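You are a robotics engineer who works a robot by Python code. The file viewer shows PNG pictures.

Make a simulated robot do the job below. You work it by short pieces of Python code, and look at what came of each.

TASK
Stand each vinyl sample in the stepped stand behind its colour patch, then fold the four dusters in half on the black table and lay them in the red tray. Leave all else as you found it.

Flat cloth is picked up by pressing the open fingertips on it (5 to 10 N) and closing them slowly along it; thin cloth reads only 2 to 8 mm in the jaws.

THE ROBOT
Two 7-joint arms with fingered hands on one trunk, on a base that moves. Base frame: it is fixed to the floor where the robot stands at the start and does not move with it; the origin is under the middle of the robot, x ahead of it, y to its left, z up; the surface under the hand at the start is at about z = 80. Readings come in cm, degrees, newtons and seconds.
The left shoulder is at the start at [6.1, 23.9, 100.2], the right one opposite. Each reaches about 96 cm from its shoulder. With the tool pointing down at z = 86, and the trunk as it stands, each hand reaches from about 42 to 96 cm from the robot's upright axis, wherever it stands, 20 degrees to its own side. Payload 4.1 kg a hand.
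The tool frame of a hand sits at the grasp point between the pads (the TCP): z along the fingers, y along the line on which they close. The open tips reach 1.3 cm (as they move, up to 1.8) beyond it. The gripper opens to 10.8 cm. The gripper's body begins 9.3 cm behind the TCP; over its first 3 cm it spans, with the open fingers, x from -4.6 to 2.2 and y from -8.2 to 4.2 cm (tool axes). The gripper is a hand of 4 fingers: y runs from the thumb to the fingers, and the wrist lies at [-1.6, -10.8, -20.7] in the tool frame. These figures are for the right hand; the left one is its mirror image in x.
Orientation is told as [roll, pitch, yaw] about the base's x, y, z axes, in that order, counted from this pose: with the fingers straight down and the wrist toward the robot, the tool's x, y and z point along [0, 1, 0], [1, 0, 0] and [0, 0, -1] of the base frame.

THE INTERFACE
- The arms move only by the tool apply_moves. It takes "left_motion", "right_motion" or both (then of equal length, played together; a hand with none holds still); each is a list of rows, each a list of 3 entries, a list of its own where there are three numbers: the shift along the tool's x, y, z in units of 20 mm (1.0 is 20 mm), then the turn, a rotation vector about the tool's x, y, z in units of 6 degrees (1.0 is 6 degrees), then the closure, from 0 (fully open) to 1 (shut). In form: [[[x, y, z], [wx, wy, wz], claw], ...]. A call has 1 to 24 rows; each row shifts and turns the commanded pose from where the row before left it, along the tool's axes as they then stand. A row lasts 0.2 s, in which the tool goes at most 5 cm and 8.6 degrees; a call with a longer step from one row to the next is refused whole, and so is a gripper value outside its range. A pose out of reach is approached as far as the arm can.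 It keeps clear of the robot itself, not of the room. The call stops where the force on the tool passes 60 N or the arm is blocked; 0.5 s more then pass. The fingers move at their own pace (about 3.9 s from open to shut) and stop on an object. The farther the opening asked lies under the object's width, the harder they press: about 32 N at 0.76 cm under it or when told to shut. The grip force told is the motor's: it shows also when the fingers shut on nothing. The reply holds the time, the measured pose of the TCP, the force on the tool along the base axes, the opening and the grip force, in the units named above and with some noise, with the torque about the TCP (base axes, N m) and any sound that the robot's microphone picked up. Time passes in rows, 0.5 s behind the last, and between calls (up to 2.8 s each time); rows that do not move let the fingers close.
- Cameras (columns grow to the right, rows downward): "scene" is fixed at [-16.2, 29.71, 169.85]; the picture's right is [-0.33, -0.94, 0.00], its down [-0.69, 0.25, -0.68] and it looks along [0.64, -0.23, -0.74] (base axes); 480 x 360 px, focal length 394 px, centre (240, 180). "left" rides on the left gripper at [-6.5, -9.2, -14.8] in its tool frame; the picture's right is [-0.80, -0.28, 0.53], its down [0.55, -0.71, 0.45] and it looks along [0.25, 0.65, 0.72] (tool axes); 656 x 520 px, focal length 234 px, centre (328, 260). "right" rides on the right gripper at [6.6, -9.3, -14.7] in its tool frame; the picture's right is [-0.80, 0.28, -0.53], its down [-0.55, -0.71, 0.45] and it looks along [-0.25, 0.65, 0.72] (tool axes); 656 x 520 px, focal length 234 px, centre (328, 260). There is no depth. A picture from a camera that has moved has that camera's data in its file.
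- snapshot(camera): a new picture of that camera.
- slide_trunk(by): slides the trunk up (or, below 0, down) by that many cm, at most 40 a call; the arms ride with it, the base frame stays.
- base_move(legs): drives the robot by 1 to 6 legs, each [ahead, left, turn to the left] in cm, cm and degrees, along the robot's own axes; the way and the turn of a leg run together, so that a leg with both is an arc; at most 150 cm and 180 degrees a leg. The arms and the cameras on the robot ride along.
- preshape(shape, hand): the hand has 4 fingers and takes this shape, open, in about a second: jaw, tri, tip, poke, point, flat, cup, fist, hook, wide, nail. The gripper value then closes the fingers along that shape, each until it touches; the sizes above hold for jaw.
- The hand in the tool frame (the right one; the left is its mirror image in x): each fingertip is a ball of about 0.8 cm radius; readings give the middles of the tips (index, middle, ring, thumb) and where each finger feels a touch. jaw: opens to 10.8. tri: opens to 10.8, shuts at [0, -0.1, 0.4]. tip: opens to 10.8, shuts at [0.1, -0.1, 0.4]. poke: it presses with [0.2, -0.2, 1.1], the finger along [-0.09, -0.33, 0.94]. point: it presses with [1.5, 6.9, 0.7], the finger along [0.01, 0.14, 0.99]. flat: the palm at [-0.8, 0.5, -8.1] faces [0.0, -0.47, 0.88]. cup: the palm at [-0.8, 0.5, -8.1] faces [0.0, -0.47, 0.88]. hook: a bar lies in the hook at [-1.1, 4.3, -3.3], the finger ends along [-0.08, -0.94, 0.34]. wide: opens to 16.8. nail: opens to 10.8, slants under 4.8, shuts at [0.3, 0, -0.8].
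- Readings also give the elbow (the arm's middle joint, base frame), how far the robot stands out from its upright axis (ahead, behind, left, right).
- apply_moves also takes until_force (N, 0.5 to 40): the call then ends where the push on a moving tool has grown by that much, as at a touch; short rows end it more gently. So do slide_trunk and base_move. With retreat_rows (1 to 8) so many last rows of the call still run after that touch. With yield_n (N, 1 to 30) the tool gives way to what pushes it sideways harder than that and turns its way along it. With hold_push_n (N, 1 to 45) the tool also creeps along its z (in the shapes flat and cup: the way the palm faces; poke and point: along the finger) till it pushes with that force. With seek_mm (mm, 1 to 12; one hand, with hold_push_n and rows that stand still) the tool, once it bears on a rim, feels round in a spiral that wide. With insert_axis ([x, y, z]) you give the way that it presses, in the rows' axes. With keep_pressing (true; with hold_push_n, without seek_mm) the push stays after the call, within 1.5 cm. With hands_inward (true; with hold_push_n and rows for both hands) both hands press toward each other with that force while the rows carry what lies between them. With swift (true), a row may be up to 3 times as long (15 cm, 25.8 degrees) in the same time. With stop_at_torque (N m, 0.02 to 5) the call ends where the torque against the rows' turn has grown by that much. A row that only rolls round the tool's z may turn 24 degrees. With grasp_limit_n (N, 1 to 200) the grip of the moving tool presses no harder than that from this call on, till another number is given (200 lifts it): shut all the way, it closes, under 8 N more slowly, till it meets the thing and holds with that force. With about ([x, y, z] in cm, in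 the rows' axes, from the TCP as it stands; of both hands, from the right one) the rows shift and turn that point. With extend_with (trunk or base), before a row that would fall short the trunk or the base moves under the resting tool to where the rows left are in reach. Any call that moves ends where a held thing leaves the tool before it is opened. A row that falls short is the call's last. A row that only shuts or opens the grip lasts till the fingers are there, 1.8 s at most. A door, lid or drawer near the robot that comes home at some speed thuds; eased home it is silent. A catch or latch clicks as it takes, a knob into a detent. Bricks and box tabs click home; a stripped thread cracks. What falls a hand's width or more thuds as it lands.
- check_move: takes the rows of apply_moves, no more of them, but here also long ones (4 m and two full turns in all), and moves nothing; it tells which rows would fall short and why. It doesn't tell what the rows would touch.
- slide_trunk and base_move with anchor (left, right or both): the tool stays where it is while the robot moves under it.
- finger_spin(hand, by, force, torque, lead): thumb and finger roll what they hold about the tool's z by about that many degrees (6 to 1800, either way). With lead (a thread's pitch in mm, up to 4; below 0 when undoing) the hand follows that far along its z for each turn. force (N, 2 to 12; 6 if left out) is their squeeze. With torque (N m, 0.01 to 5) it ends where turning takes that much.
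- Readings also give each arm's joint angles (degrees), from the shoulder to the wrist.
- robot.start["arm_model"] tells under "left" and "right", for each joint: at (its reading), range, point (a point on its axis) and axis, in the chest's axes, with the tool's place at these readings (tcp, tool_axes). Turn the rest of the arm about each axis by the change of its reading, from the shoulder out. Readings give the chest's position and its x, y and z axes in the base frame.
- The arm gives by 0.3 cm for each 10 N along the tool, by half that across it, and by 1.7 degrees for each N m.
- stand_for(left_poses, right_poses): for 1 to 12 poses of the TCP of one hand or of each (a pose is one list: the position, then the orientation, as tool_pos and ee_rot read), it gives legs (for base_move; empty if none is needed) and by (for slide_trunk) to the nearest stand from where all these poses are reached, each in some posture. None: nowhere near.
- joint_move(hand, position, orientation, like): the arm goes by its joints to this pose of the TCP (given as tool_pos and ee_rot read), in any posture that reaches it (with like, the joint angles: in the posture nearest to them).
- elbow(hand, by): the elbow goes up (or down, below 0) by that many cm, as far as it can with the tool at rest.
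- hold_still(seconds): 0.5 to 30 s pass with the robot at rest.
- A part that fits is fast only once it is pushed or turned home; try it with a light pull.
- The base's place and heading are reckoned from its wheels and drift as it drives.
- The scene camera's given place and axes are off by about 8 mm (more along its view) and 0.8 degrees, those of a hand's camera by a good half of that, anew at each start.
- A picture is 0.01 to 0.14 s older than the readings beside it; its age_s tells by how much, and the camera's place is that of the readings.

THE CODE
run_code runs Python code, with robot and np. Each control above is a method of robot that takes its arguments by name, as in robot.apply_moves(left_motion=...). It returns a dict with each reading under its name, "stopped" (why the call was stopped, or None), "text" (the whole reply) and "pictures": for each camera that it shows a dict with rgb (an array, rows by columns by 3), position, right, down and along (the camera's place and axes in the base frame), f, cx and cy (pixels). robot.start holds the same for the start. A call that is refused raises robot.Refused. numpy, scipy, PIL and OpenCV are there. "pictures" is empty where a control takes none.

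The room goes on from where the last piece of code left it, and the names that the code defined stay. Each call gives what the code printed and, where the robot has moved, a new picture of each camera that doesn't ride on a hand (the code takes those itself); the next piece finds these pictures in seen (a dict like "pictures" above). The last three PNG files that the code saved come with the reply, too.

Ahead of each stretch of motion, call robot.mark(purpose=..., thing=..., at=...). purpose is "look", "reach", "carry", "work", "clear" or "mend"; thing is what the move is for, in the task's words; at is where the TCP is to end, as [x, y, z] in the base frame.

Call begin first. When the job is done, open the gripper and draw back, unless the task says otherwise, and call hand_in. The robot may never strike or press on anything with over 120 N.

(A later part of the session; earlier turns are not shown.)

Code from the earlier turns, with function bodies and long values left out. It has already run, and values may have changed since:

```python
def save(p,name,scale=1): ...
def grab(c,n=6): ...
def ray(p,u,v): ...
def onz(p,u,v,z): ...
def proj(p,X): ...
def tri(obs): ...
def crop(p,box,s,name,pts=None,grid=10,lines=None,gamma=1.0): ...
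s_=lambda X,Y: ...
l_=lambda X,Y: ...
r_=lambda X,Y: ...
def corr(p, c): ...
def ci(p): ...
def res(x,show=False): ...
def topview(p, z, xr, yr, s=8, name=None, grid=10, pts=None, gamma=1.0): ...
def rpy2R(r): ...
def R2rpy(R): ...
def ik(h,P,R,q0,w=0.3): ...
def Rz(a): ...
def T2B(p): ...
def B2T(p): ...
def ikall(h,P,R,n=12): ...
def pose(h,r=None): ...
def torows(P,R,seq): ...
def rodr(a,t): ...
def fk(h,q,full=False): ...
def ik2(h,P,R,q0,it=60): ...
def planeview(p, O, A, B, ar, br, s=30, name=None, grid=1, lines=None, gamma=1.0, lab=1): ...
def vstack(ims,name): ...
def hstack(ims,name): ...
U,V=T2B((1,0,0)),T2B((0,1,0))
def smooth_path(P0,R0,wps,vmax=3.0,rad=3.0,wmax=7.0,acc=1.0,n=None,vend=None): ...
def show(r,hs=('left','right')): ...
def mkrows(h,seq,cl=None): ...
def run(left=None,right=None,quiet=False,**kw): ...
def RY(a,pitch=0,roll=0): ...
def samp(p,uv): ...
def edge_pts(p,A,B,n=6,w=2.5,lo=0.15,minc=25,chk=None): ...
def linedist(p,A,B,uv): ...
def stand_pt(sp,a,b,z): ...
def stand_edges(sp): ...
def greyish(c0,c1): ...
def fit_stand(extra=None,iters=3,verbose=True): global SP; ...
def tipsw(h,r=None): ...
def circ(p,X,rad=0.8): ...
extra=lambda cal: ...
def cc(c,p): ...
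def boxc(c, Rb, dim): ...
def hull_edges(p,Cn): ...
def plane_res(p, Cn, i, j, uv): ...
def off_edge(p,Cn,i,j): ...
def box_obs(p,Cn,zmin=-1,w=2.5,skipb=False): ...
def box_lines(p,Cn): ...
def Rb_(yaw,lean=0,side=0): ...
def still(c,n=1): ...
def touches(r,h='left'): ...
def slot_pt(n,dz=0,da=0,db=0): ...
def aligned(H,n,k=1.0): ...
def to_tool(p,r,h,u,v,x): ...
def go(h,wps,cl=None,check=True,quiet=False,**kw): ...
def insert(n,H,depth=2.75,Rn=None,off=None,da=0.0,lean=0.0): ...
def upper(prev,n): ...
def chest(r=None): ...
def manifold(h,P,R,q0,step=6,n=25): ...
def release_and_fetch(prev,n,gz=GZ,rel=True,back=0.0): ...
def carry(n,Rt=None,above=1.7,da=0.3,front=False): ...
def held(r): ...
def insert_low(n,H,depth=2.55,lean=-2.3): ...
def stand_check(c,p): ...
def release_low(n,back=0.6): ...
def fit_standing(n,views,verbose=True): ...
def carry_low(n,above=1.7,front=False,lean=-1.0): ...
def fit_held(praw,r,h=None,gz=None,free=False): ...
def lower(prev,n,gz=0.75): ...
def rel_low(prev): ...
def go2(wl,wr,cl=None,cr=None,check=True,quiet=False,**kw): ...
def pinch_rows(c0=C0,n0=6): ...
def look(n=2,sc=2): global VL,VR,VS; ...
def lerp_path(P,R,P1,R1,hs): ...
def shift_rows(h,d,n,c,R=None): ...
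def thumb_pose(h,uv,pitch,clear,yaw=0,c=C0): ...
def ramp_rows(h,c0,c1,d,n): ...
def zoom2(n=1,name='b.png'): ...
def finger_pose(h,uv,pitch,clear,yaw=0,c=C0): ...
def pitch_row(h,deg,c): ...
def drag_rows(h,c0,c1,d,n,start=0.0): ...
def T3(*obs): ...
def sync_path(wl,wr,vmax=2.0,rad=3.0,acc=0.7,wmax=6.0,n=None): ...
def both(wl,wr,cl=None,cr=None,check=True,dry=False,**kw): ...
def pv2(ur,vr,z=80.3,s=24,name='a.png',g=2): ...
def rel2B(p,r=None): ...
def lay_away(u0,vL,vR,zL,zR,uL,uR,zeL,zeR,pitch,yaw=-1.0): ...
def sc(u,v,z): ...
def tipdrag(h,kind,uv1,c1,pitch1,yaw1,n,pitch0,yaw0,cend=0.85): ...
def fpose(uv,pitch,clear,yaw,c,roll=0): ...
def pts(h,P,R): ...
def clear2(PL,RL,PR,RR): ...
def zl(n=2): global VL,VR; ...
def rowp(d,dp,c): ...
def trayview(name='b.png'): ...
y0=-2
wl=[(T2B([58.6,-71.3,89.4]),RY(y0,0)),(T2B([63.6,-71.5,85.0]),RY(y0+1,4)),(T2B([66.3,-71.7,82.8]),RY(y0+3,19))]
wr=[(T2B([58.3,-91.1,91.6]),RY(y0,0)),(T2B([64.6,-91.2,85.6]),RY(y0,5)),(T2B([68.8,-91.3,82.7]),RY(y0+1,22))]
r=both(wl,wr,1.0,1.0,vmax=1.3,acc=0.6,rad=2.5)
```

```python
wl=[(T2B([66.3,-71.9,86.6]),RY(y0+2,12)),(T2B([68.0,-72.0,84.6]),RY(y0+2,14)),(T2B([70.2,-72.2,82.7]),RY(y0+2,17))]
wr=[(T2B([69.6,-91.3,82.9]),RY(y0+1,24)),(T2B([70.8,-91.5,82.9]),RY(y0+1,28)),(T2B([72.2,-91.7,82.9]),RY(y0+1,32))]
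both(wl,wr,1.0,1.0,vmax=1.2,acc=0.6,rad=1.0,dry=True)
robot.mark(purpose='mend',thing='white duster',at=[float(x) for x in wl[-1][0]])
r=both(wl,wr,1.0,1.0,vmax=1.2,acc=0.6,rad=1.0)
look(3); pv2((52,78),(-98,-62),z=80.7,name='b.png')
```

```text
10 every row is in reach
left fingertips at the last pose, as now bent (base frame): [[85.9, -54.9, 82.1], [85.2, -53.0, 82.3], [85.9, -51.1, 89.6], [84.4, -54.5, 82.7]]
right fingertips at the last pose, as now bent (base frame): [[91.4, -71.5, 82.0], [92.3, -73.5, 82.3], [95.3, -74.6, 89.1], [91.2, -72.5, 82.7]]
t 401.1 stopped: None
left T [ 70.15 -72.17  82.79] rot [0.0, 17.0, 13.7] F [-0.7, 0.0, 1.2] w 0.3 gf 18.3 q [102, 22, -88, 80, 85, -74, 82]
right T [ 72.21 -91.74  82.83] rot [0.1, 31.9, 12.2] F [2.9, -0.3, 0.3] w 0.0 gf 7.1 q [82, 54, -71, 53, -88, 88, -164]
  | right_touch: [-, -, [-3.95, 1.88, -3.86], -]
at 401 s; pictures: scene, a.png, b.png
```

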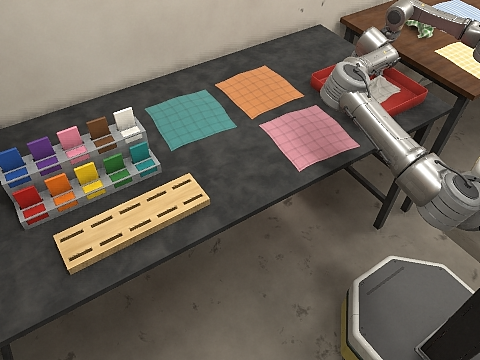

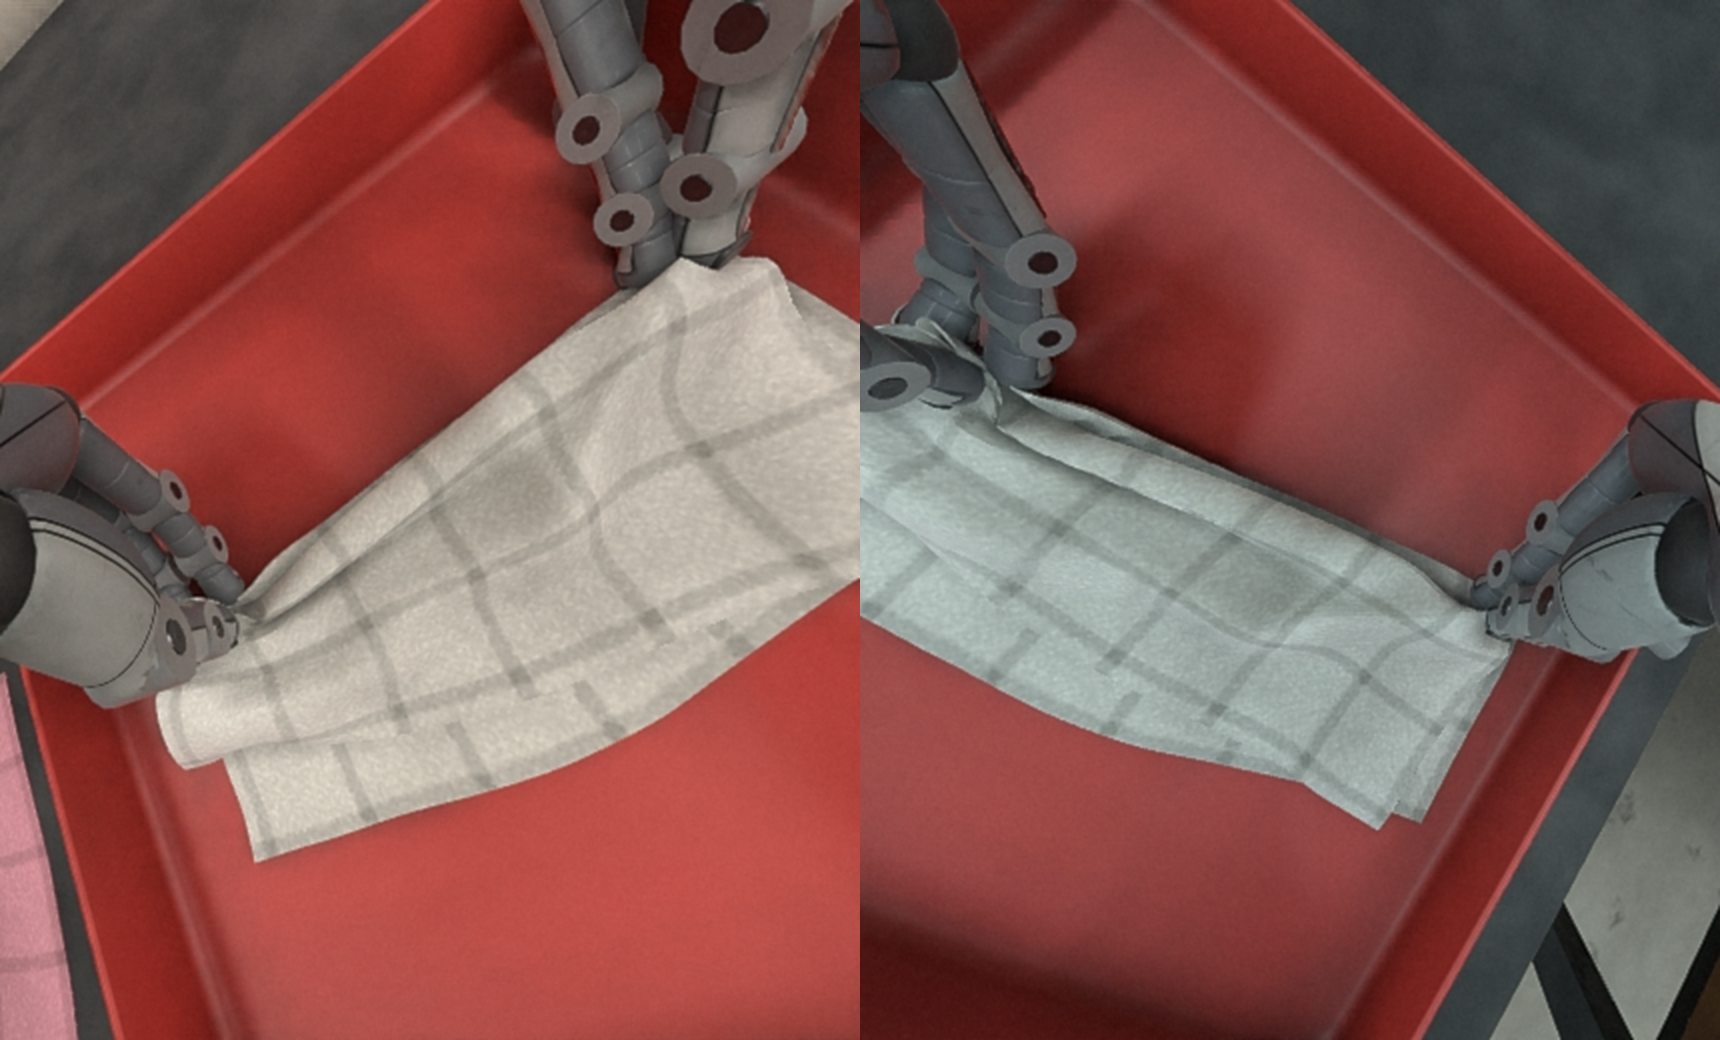

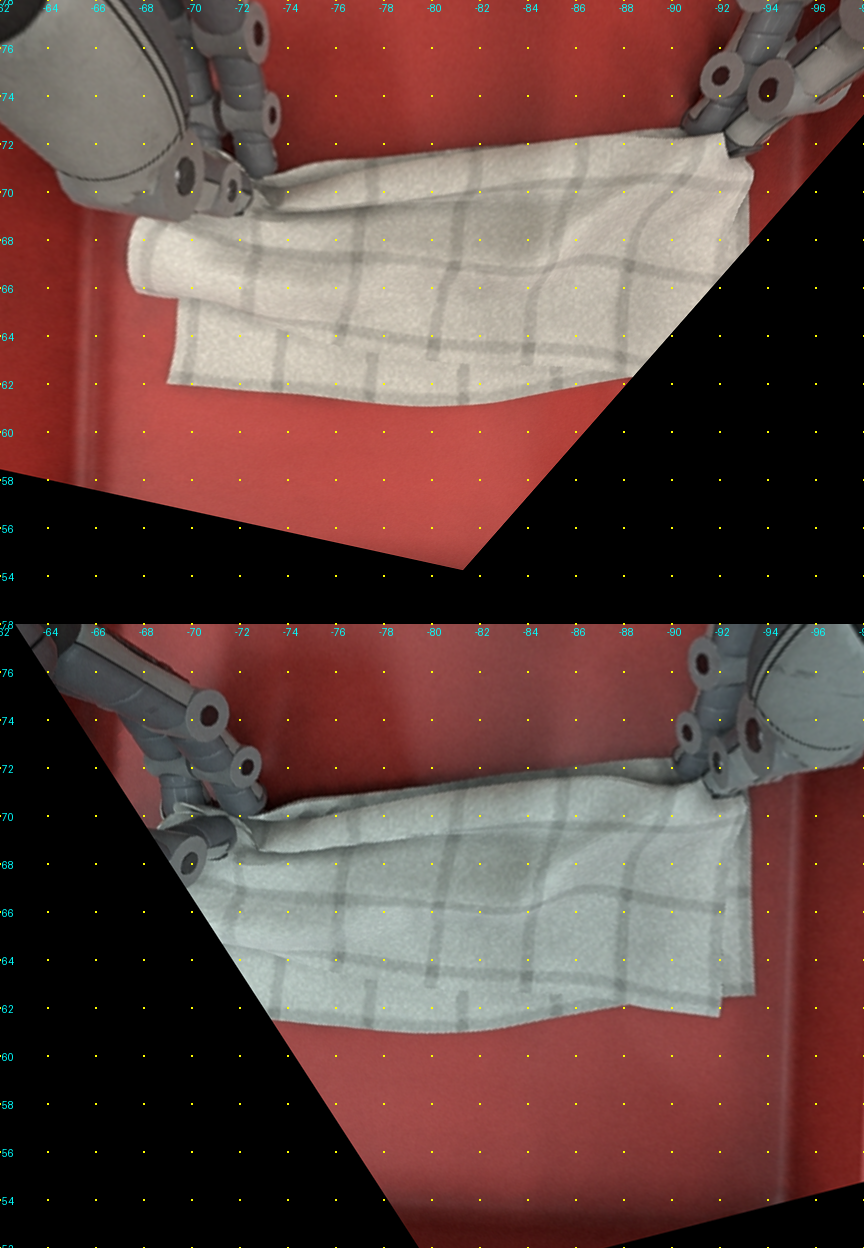

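```python
PL,RL=pose('left');PR,RR=pose('right')
wl=[(PL+0.9*U+[0,0,0.3],RL),(PL+2.8*U+[0,0,2.8],RY(y0,14)),(T2B([69.5,-71.5,88.5]),RY(y0,6))]
wr=[(PR+0.9*U+0.6*V+[0,0,0.5],RR),(PR+2.6*U+1.2*V+[0,0,3.0],RY(y0,22)),(T2B([71,-90.7,89.5]),RY(y0,10))]
a,b=sync_path(wl,wr,vmax=1.1,acc=0.3,rad=1.0)
n=len(a); cs=np.interp(np.arange(n),[0,4,n-1],[0.9,0.7,0.62])
rl,rr=still(0.9,1)+mkrows('left',a,cs),still(0.9,1)+mkrows('right',b,cs)
ck=robot.check_move(left_motion=rl,right_motion=rr)['text']; assert 'short' not in ck,ck
robot.mark(purpose='clear',thing='white duster',at=[float(x) for x in wl[-1][0]])
r=run(left=rl,right=rr)
look(3); pv2((52,78),(-98,-62),z=80.7,name='b.png')
```

```text
t 405.0 stopped: None
left T [ 69.45 -71.45  88.48] rot [0.2, 6.1, 11.2] F [0.1, -0.4, -1.5] w 3.99 gf 0.0 q [107, 28, -89, 92, 77, -73, 89]
right T [ 71.05 -90.7   89.59] rot [0.1, 10.4, 11.3] F [0.6, -1.0, -1.8] w 4.06 gf 0.0 q [85, 68, -69, 79, -95, 75, -147]
at 405 s; pictures: scene, a.png, b.png
```

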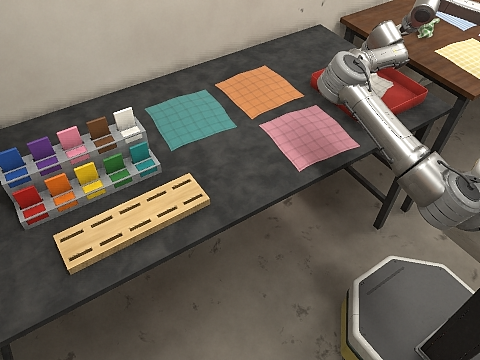

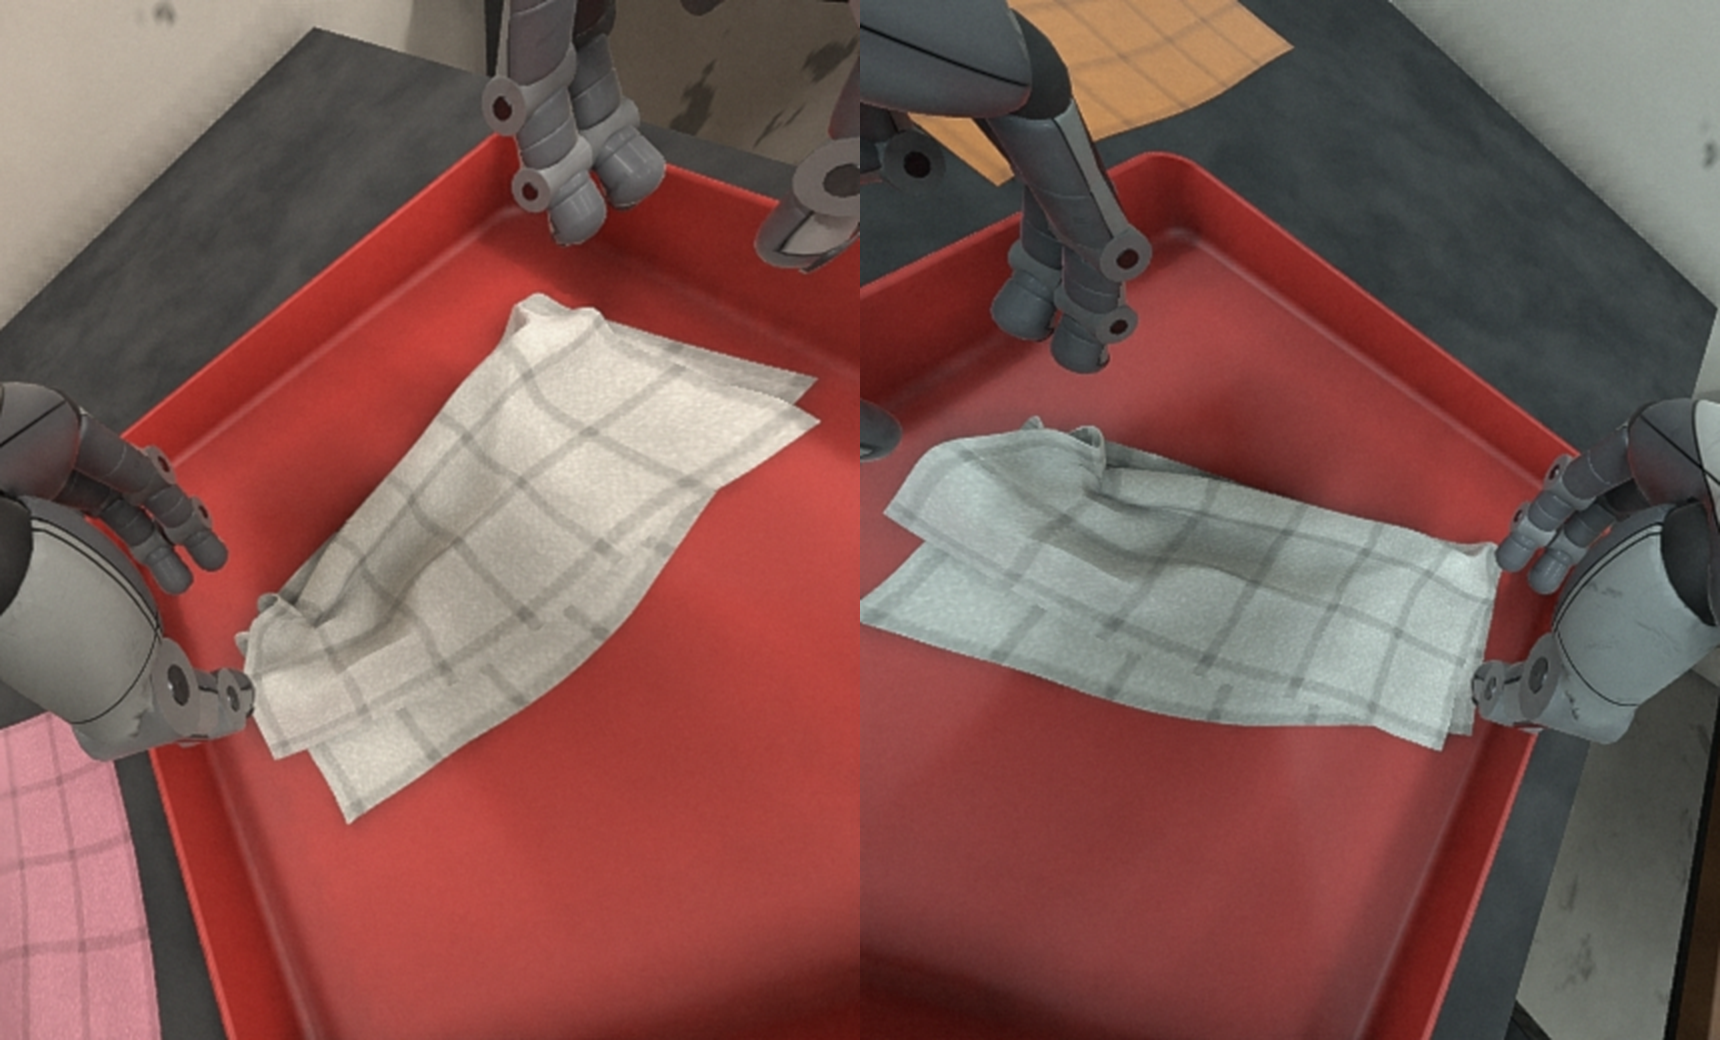

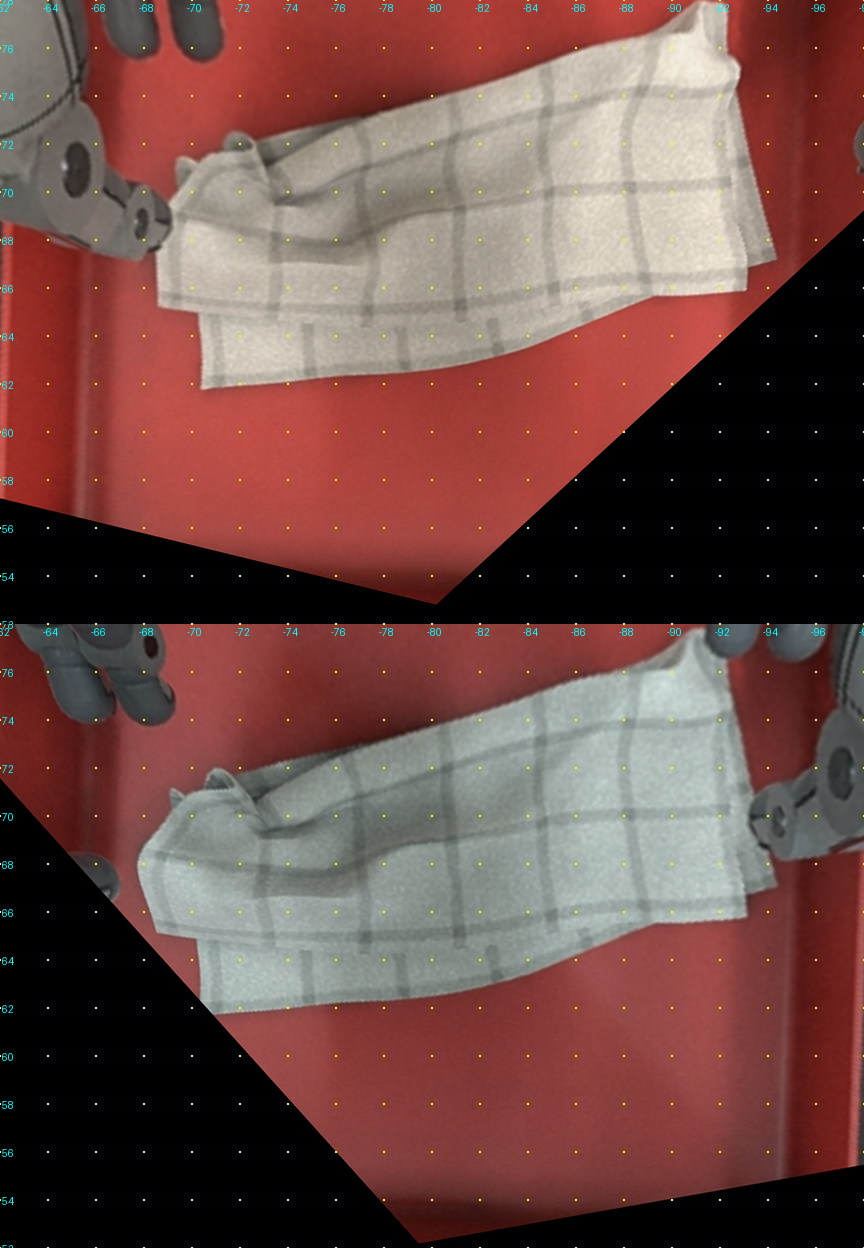

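```python
def tpose(h,uv,pitch,z,yaw,c,roll=0):
    R=RY(yaw,pitch,roll); t=np.array([(1 if h=='left' else -1)*(0.72-0.65*c),-(6.15-5.3*c),0.27])
    return T2B([uv[0],uv[1],z+1.05])-R@t,R
PLt,RLt=tpose('left',(66.5,-69.5),-13,80.75,y0,0.15)
PRt,RRt=tpose('right',(68.0,-90.3),-13,80.95,y0,0.15)
print(B2T(PLt),B2T(PRt))
wl=[(PLt+[0,0,3.5],RLt),(PLt,RLt)];wr=[(PRt+[0,0,3.5],RRt),(PRt,RRt)]
robot.mark(purpose='mend',thing='white duster',at=[float(x) for x in PLt])
r=both(wl,wr,([0,0.75,1],[0.6,0.15,0.15]),vmax=1.3,acc=0.6,rad=1.5,n=13)
look(2)
```

```text
[ 71.63214846 -70.30209801  83.26769281] [ 73.17559833 -89.85785644  83.46769281]
t 408.1 stopped: None
left T [ 71.7  -70.32  83.21] rot [-0.4, -12.8, 11.3] F [1.4, 1.0, -0.8] w 9.21 gf 0.0 q [101, 29, -98, 101, 46, -72, 109]
right T [ 73.19 -89.88  83.39] rot [-0.1, -12.9, 11.3] F [-1.9, 0.8, -1.6] w 9.37 gf 0.0 q [76, 72, -69, 98, -123, 56, -124]
at 408 s; pictures: scene, a.png
```

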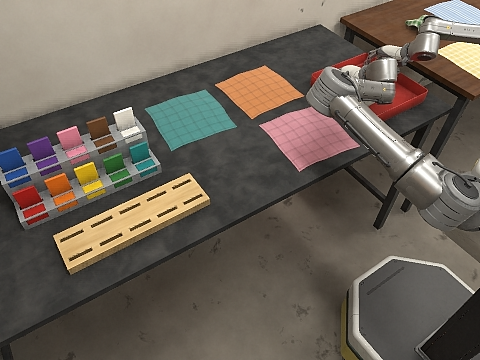

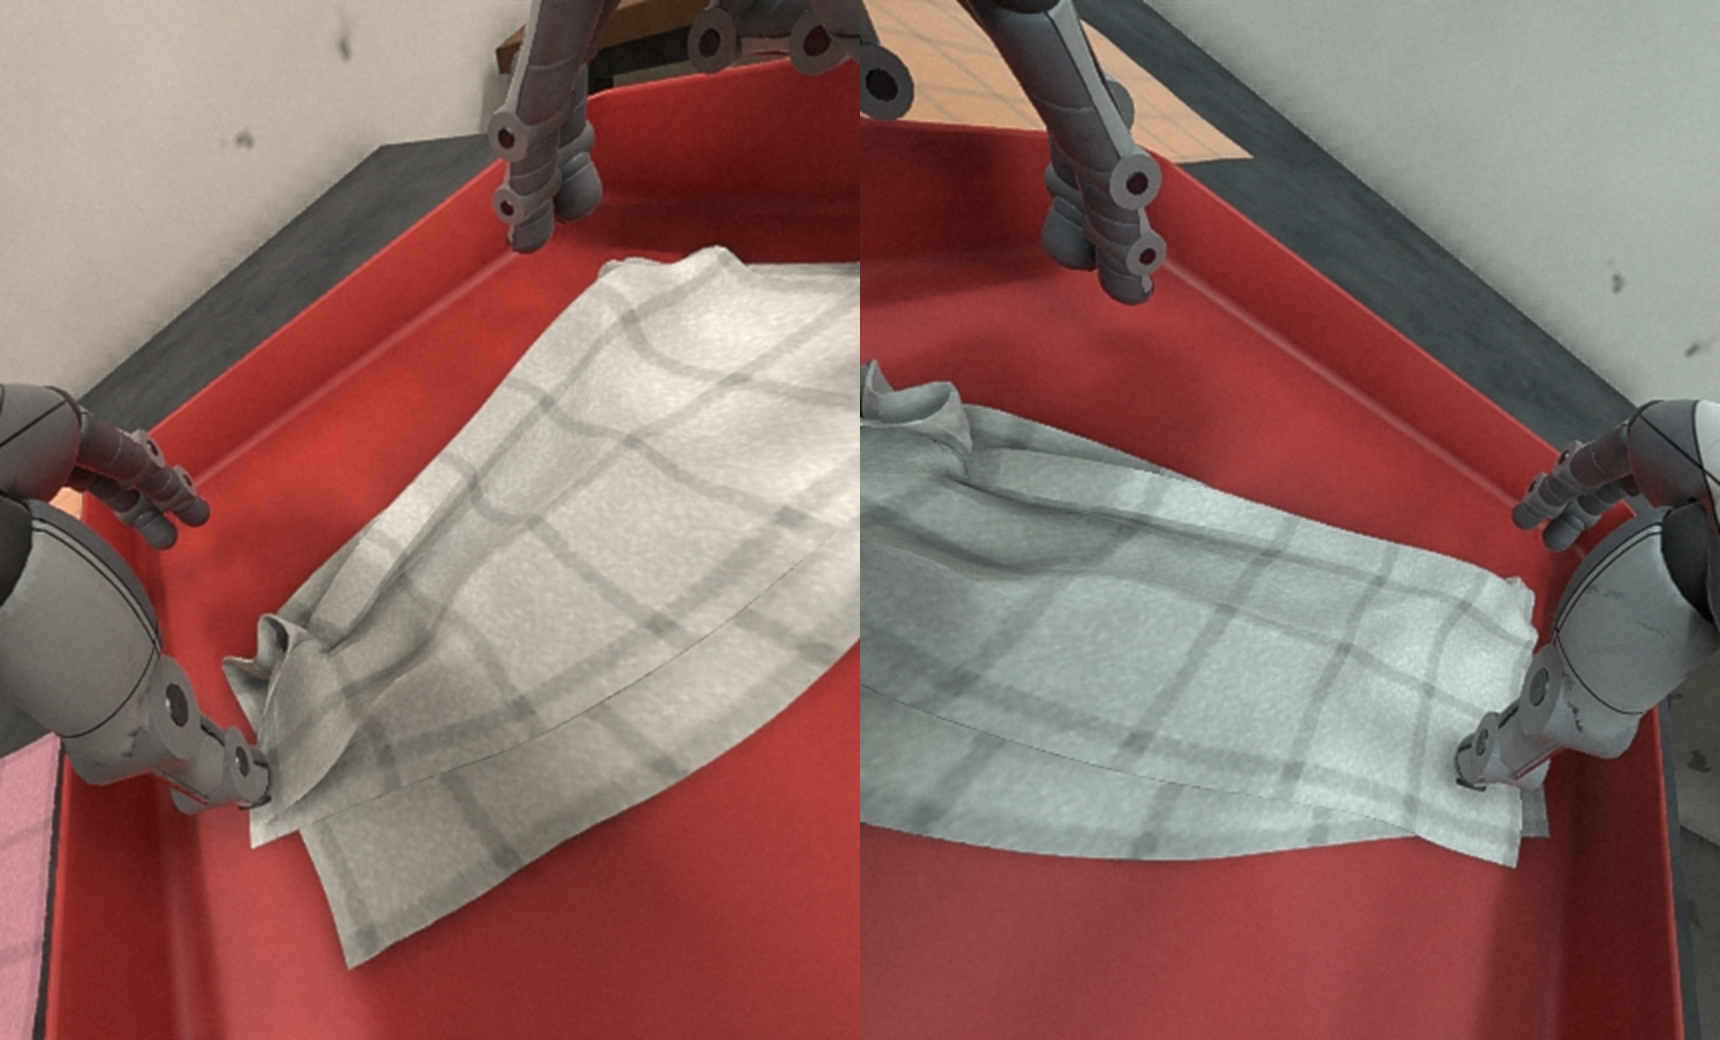

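```python
rl=still(0.15,6)+shift_rows('left',-4.0*U-0.3*V,8,0.15)
rr=still(0.15,6)+shift_rows('right',-3.0*U+0.5*V,8,0.15)
robot.mark(purpose='mend',thing='white duster',at=[float(x) for x in pose('left')[0]-4*U])
r=run(left=rl,right=rr,hold_push_n=5)
look(3); pv2((52,78),(-98,-62),z=80.7,name='b.png')
```

```text
t 411.4 stopped: None
left T [ 67.84 -70.69  82.82] rot [-0.5, -12.4, 11.2] F [1.1, 1.7, 6.4] w 9.21 gf 0.0 q [100, 29, -97, 108, 46, -76, 112]
right T [ 70.48 -89.34  82.83] rot [0.0, -12.6, 11.4] F [0.2, 0.0, 8.6] w 9.27 gf 0.0 q [75, 74, -68, 103, -125, 57, -120]
at 411 s; pictures: scene, a.png, b.png
```

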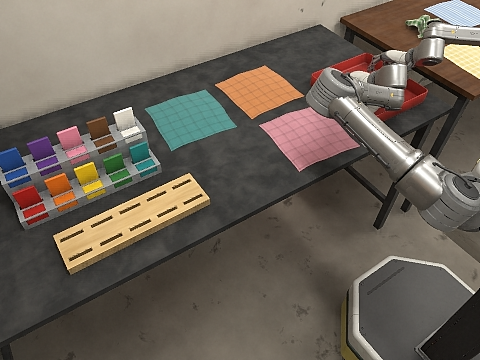

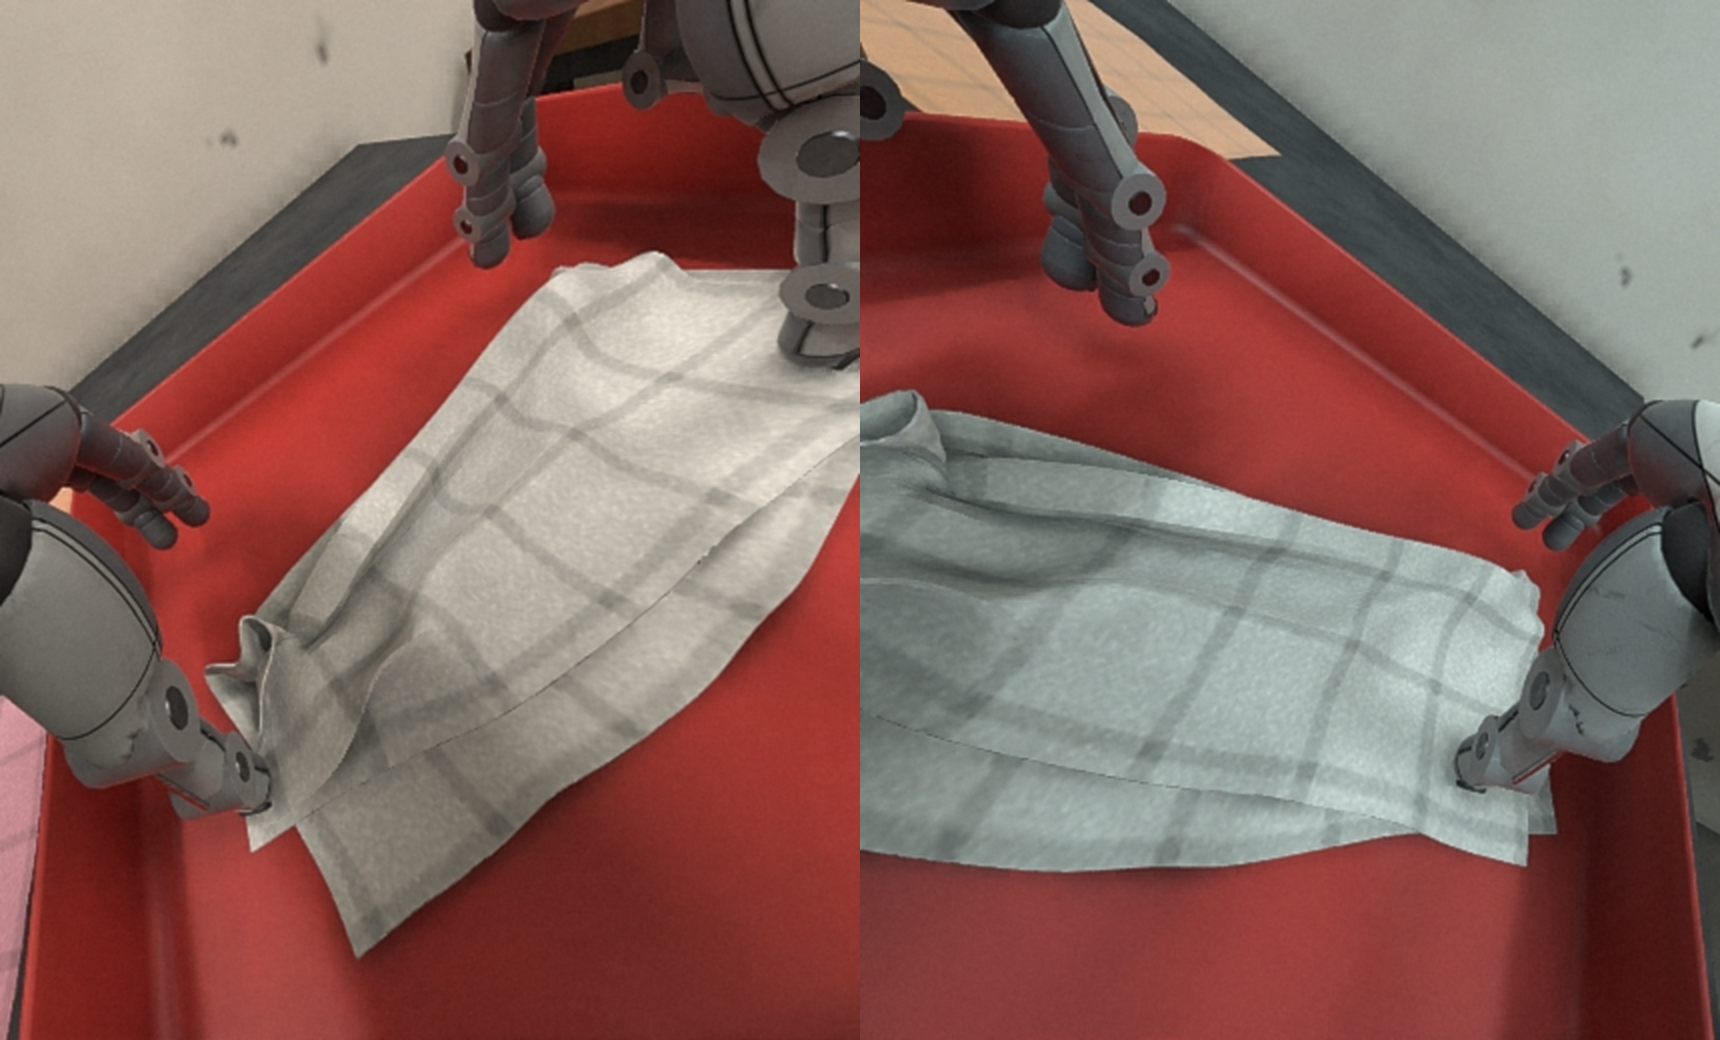

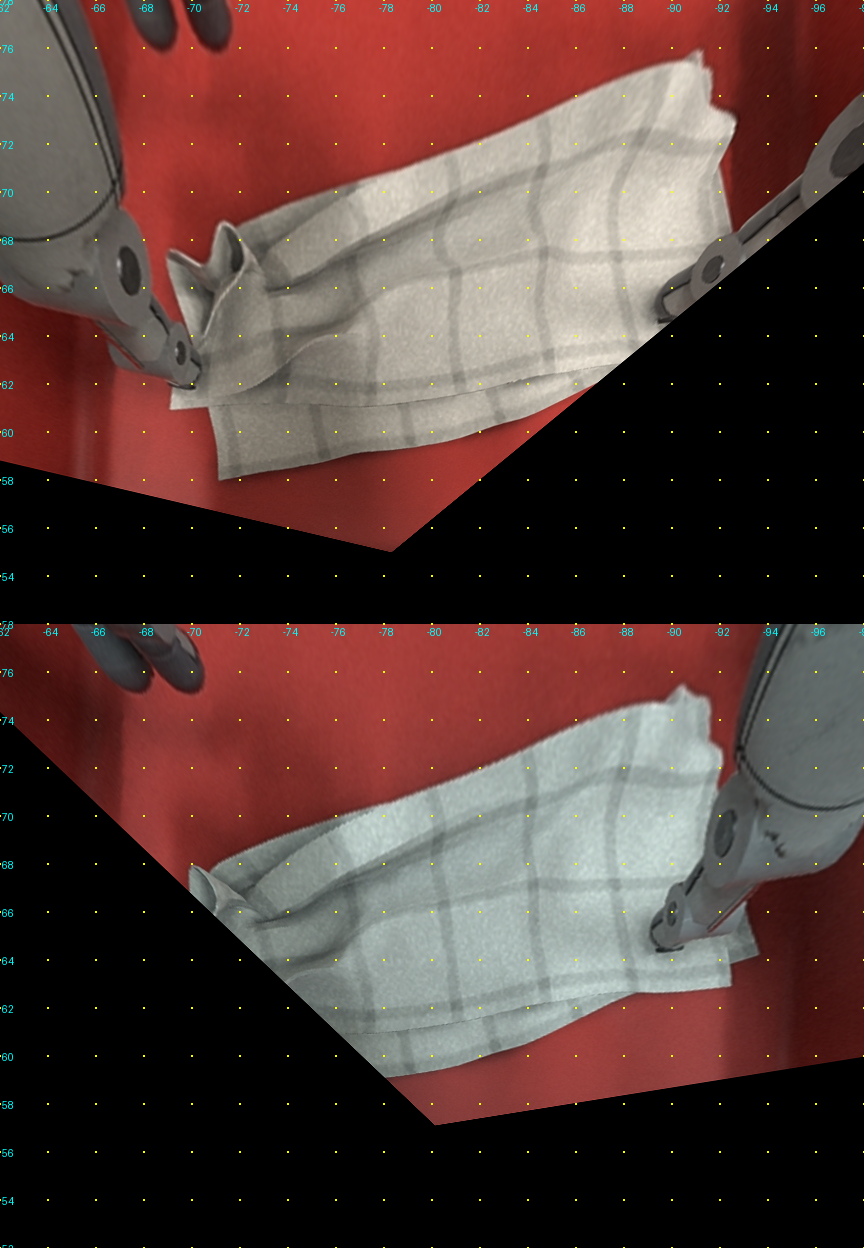

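```python
PL,RL=pose('left')
P,R=tpose('left',(62.3,-69.9),-7,80.65,y0,0.64)
print(B2T(P))
wl=[(PL+[0,0,2.2],RL),(P+[0,0,3.0],R),(P,R)]
seq=smooth_path(PL,RL,wl,vmax=1.0,rad=1.0,acc=0.8,n=14)
rows=mkrows('left',seq,np.interp(np.arange(14),[0,1,10,13],[0.15,0.2,0.64,0.64]))
robot.mark(purpose='mend',thing='white duster',at=[float(x) for x in P])
r=run(left=rows); print(r['left_fingertips'])
look(2); zl()
```

```text
[ 64.99228059 -70.29820181  82.30410311]
t 414.6 stopped: None
left T [ 64.94 -70.29  82.12] rot [0.2, -7.5, 11.5] F [-2.3, 1.2, 5.1] w 3.86 gf 0.1 q [101, 29, -96, 111, 51, -78, 112]
[[-0.92, 2.71, 0.41], [0.91, 2.68, 0.31], [2.63, -0.79, -5.89], [0.12, -2.46, 0.17]]
at 415 s; pictures: scene, a.png, b.png
```

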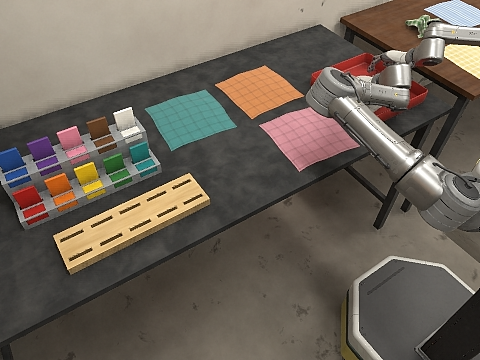

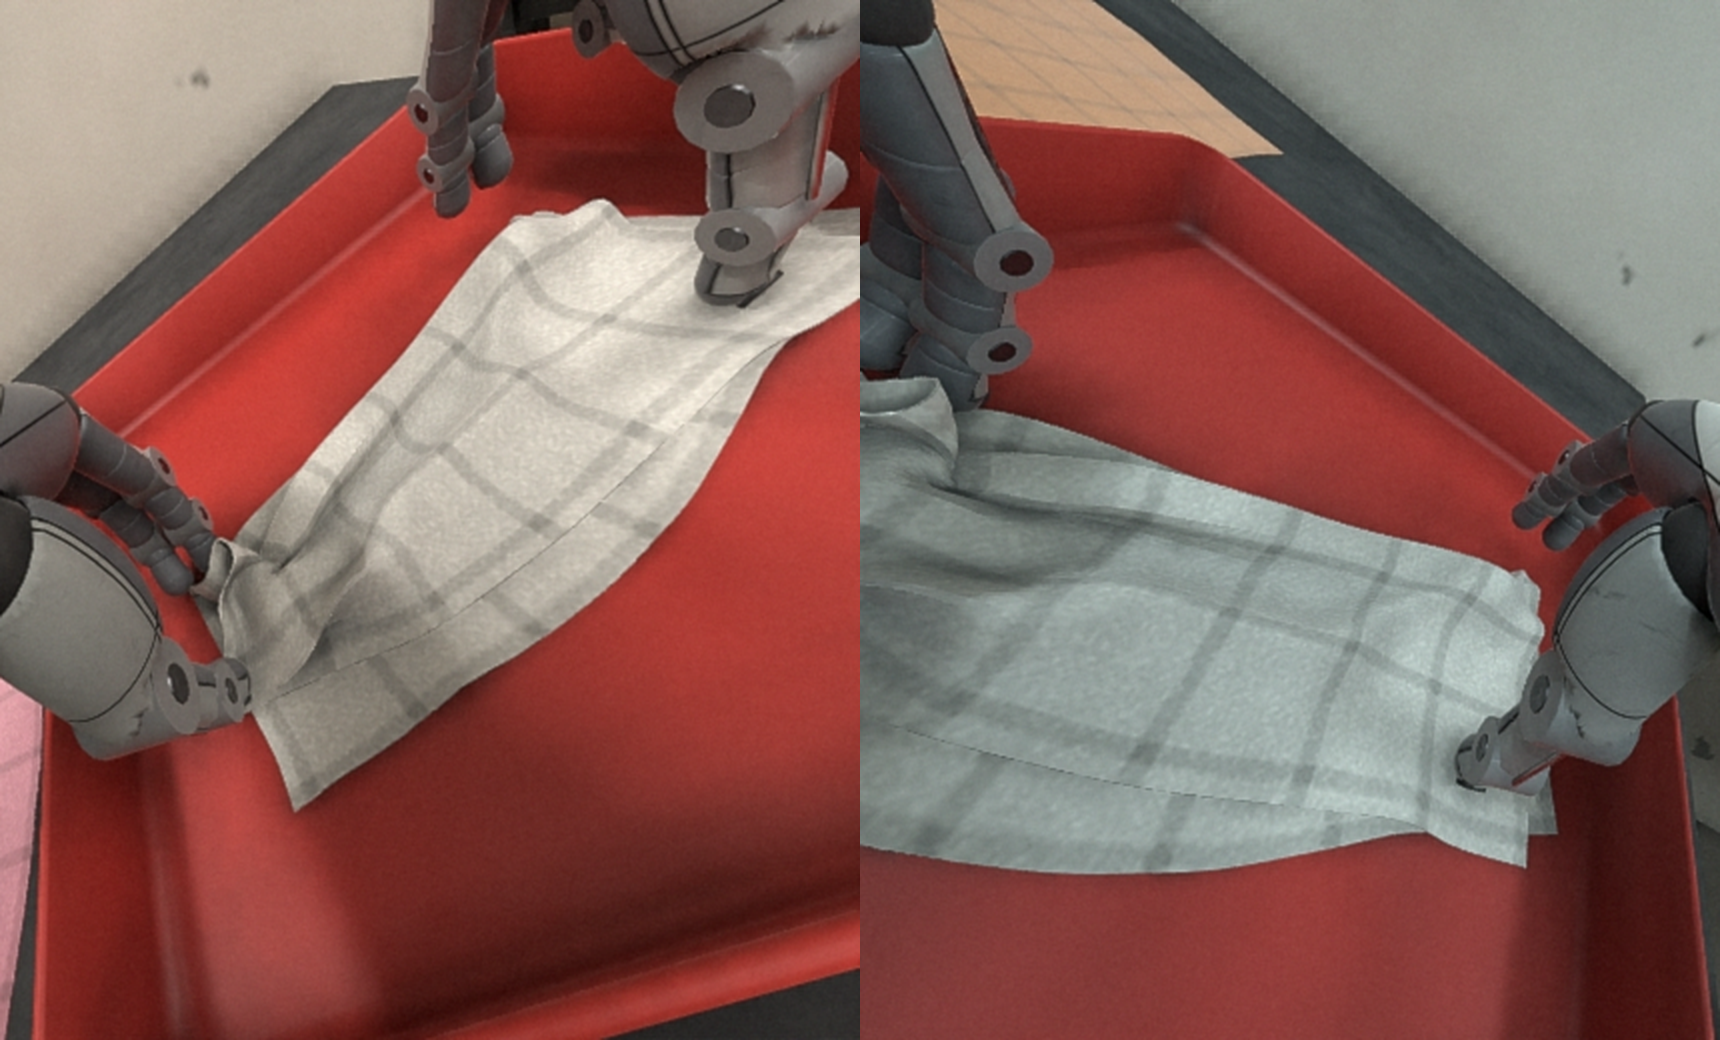

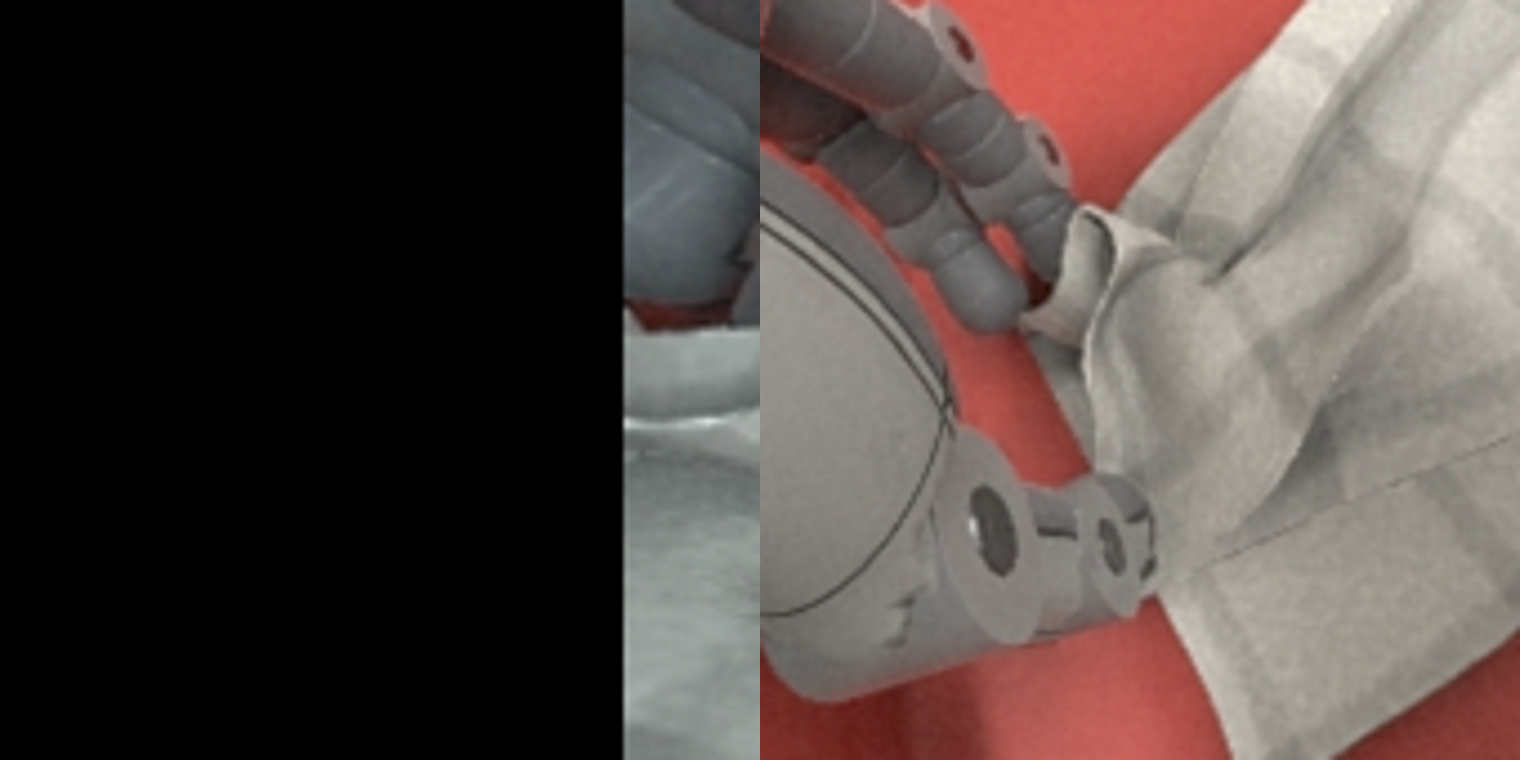

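```python
def span_pose(h,T,F,zt,zf):
    """hand pose and closure with the thumb pad on T (height zt) and the finger pads on F (height zf)"""
    a=T2B([T[0],T[1],zt+1.05]);b=T2B([F[0],F[1],zf+0.8]);d=b-a;L=np.linalg.norm(d)
    c=(12.3-L)/10.65; m=1 if h=='left' else -1
    t=np.array([m*(0.72-0.65*c),-(6.15-5.3*c),0.27]);f=np.array([0,6.15-5.35*c,0.39]);e=f-t
    dT=B2T(b)-B2T(a)
    yaw=np.degrees(np.arctan2(dT[1],dT[0])-np.arctan2(e[0],e[1]))
    pitch=-np.degrees(np.arcsin(dT[2]/L)+np.arctan2(e[2],e[1]))
    R=RY(yaw,pitch); return a-R@t,R,c,yaw,pitch
F=(67.5,-74.2)
P,R,c,yw,pt=span_pose('left',(62.3,-69.9),F,80.7,81.15); print(B2T(P),c,yw,pt)
PL,RL=pose('left')
wl=[(PL+[0,0,3.6],RY(-8,-7)),(P+[0,0,3.4],R),(P,R)]
seq=smooth_path(PL,RL,wl,vmax=1.3,rad=1.0,acc=0.8)
rows=mkrows('left',seq,np.interp(np.linspace(0,1,len(seq)),[0,0.2,0.7,1],[0.64,0.64,c,c]))
ck=robot.check_move(left_motion=rows)['text']; assert 'short' not in ck,ck
robot.mark(purpose='mend',thing='white duster',at=[float(x) for x in P])
r=run(left=rows); print(r['left_fingertips'])
look(2)
```

```text
[ 64.78939336 -72.20579576  82.18026238] 0.5210745978690066 -36.355244697249034 -2.716162004840181
t 417.1 stopped: None
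left T [ 64.8  -72.17  82.04] rot [0.2, -2.9, -23.1] F [0.6, -0.8, -0.4] w 5.15 gf 0.0 q [99, 35, -94, 108, 55, -51, 77]
[[-0.94, 3.25, 0.41], [0.94, 3.46, 0.37], [2.63, -0.79, -5.89], [0.25, -3.43, 0.26]]
at 417 s; pictures: scene, a.png
```

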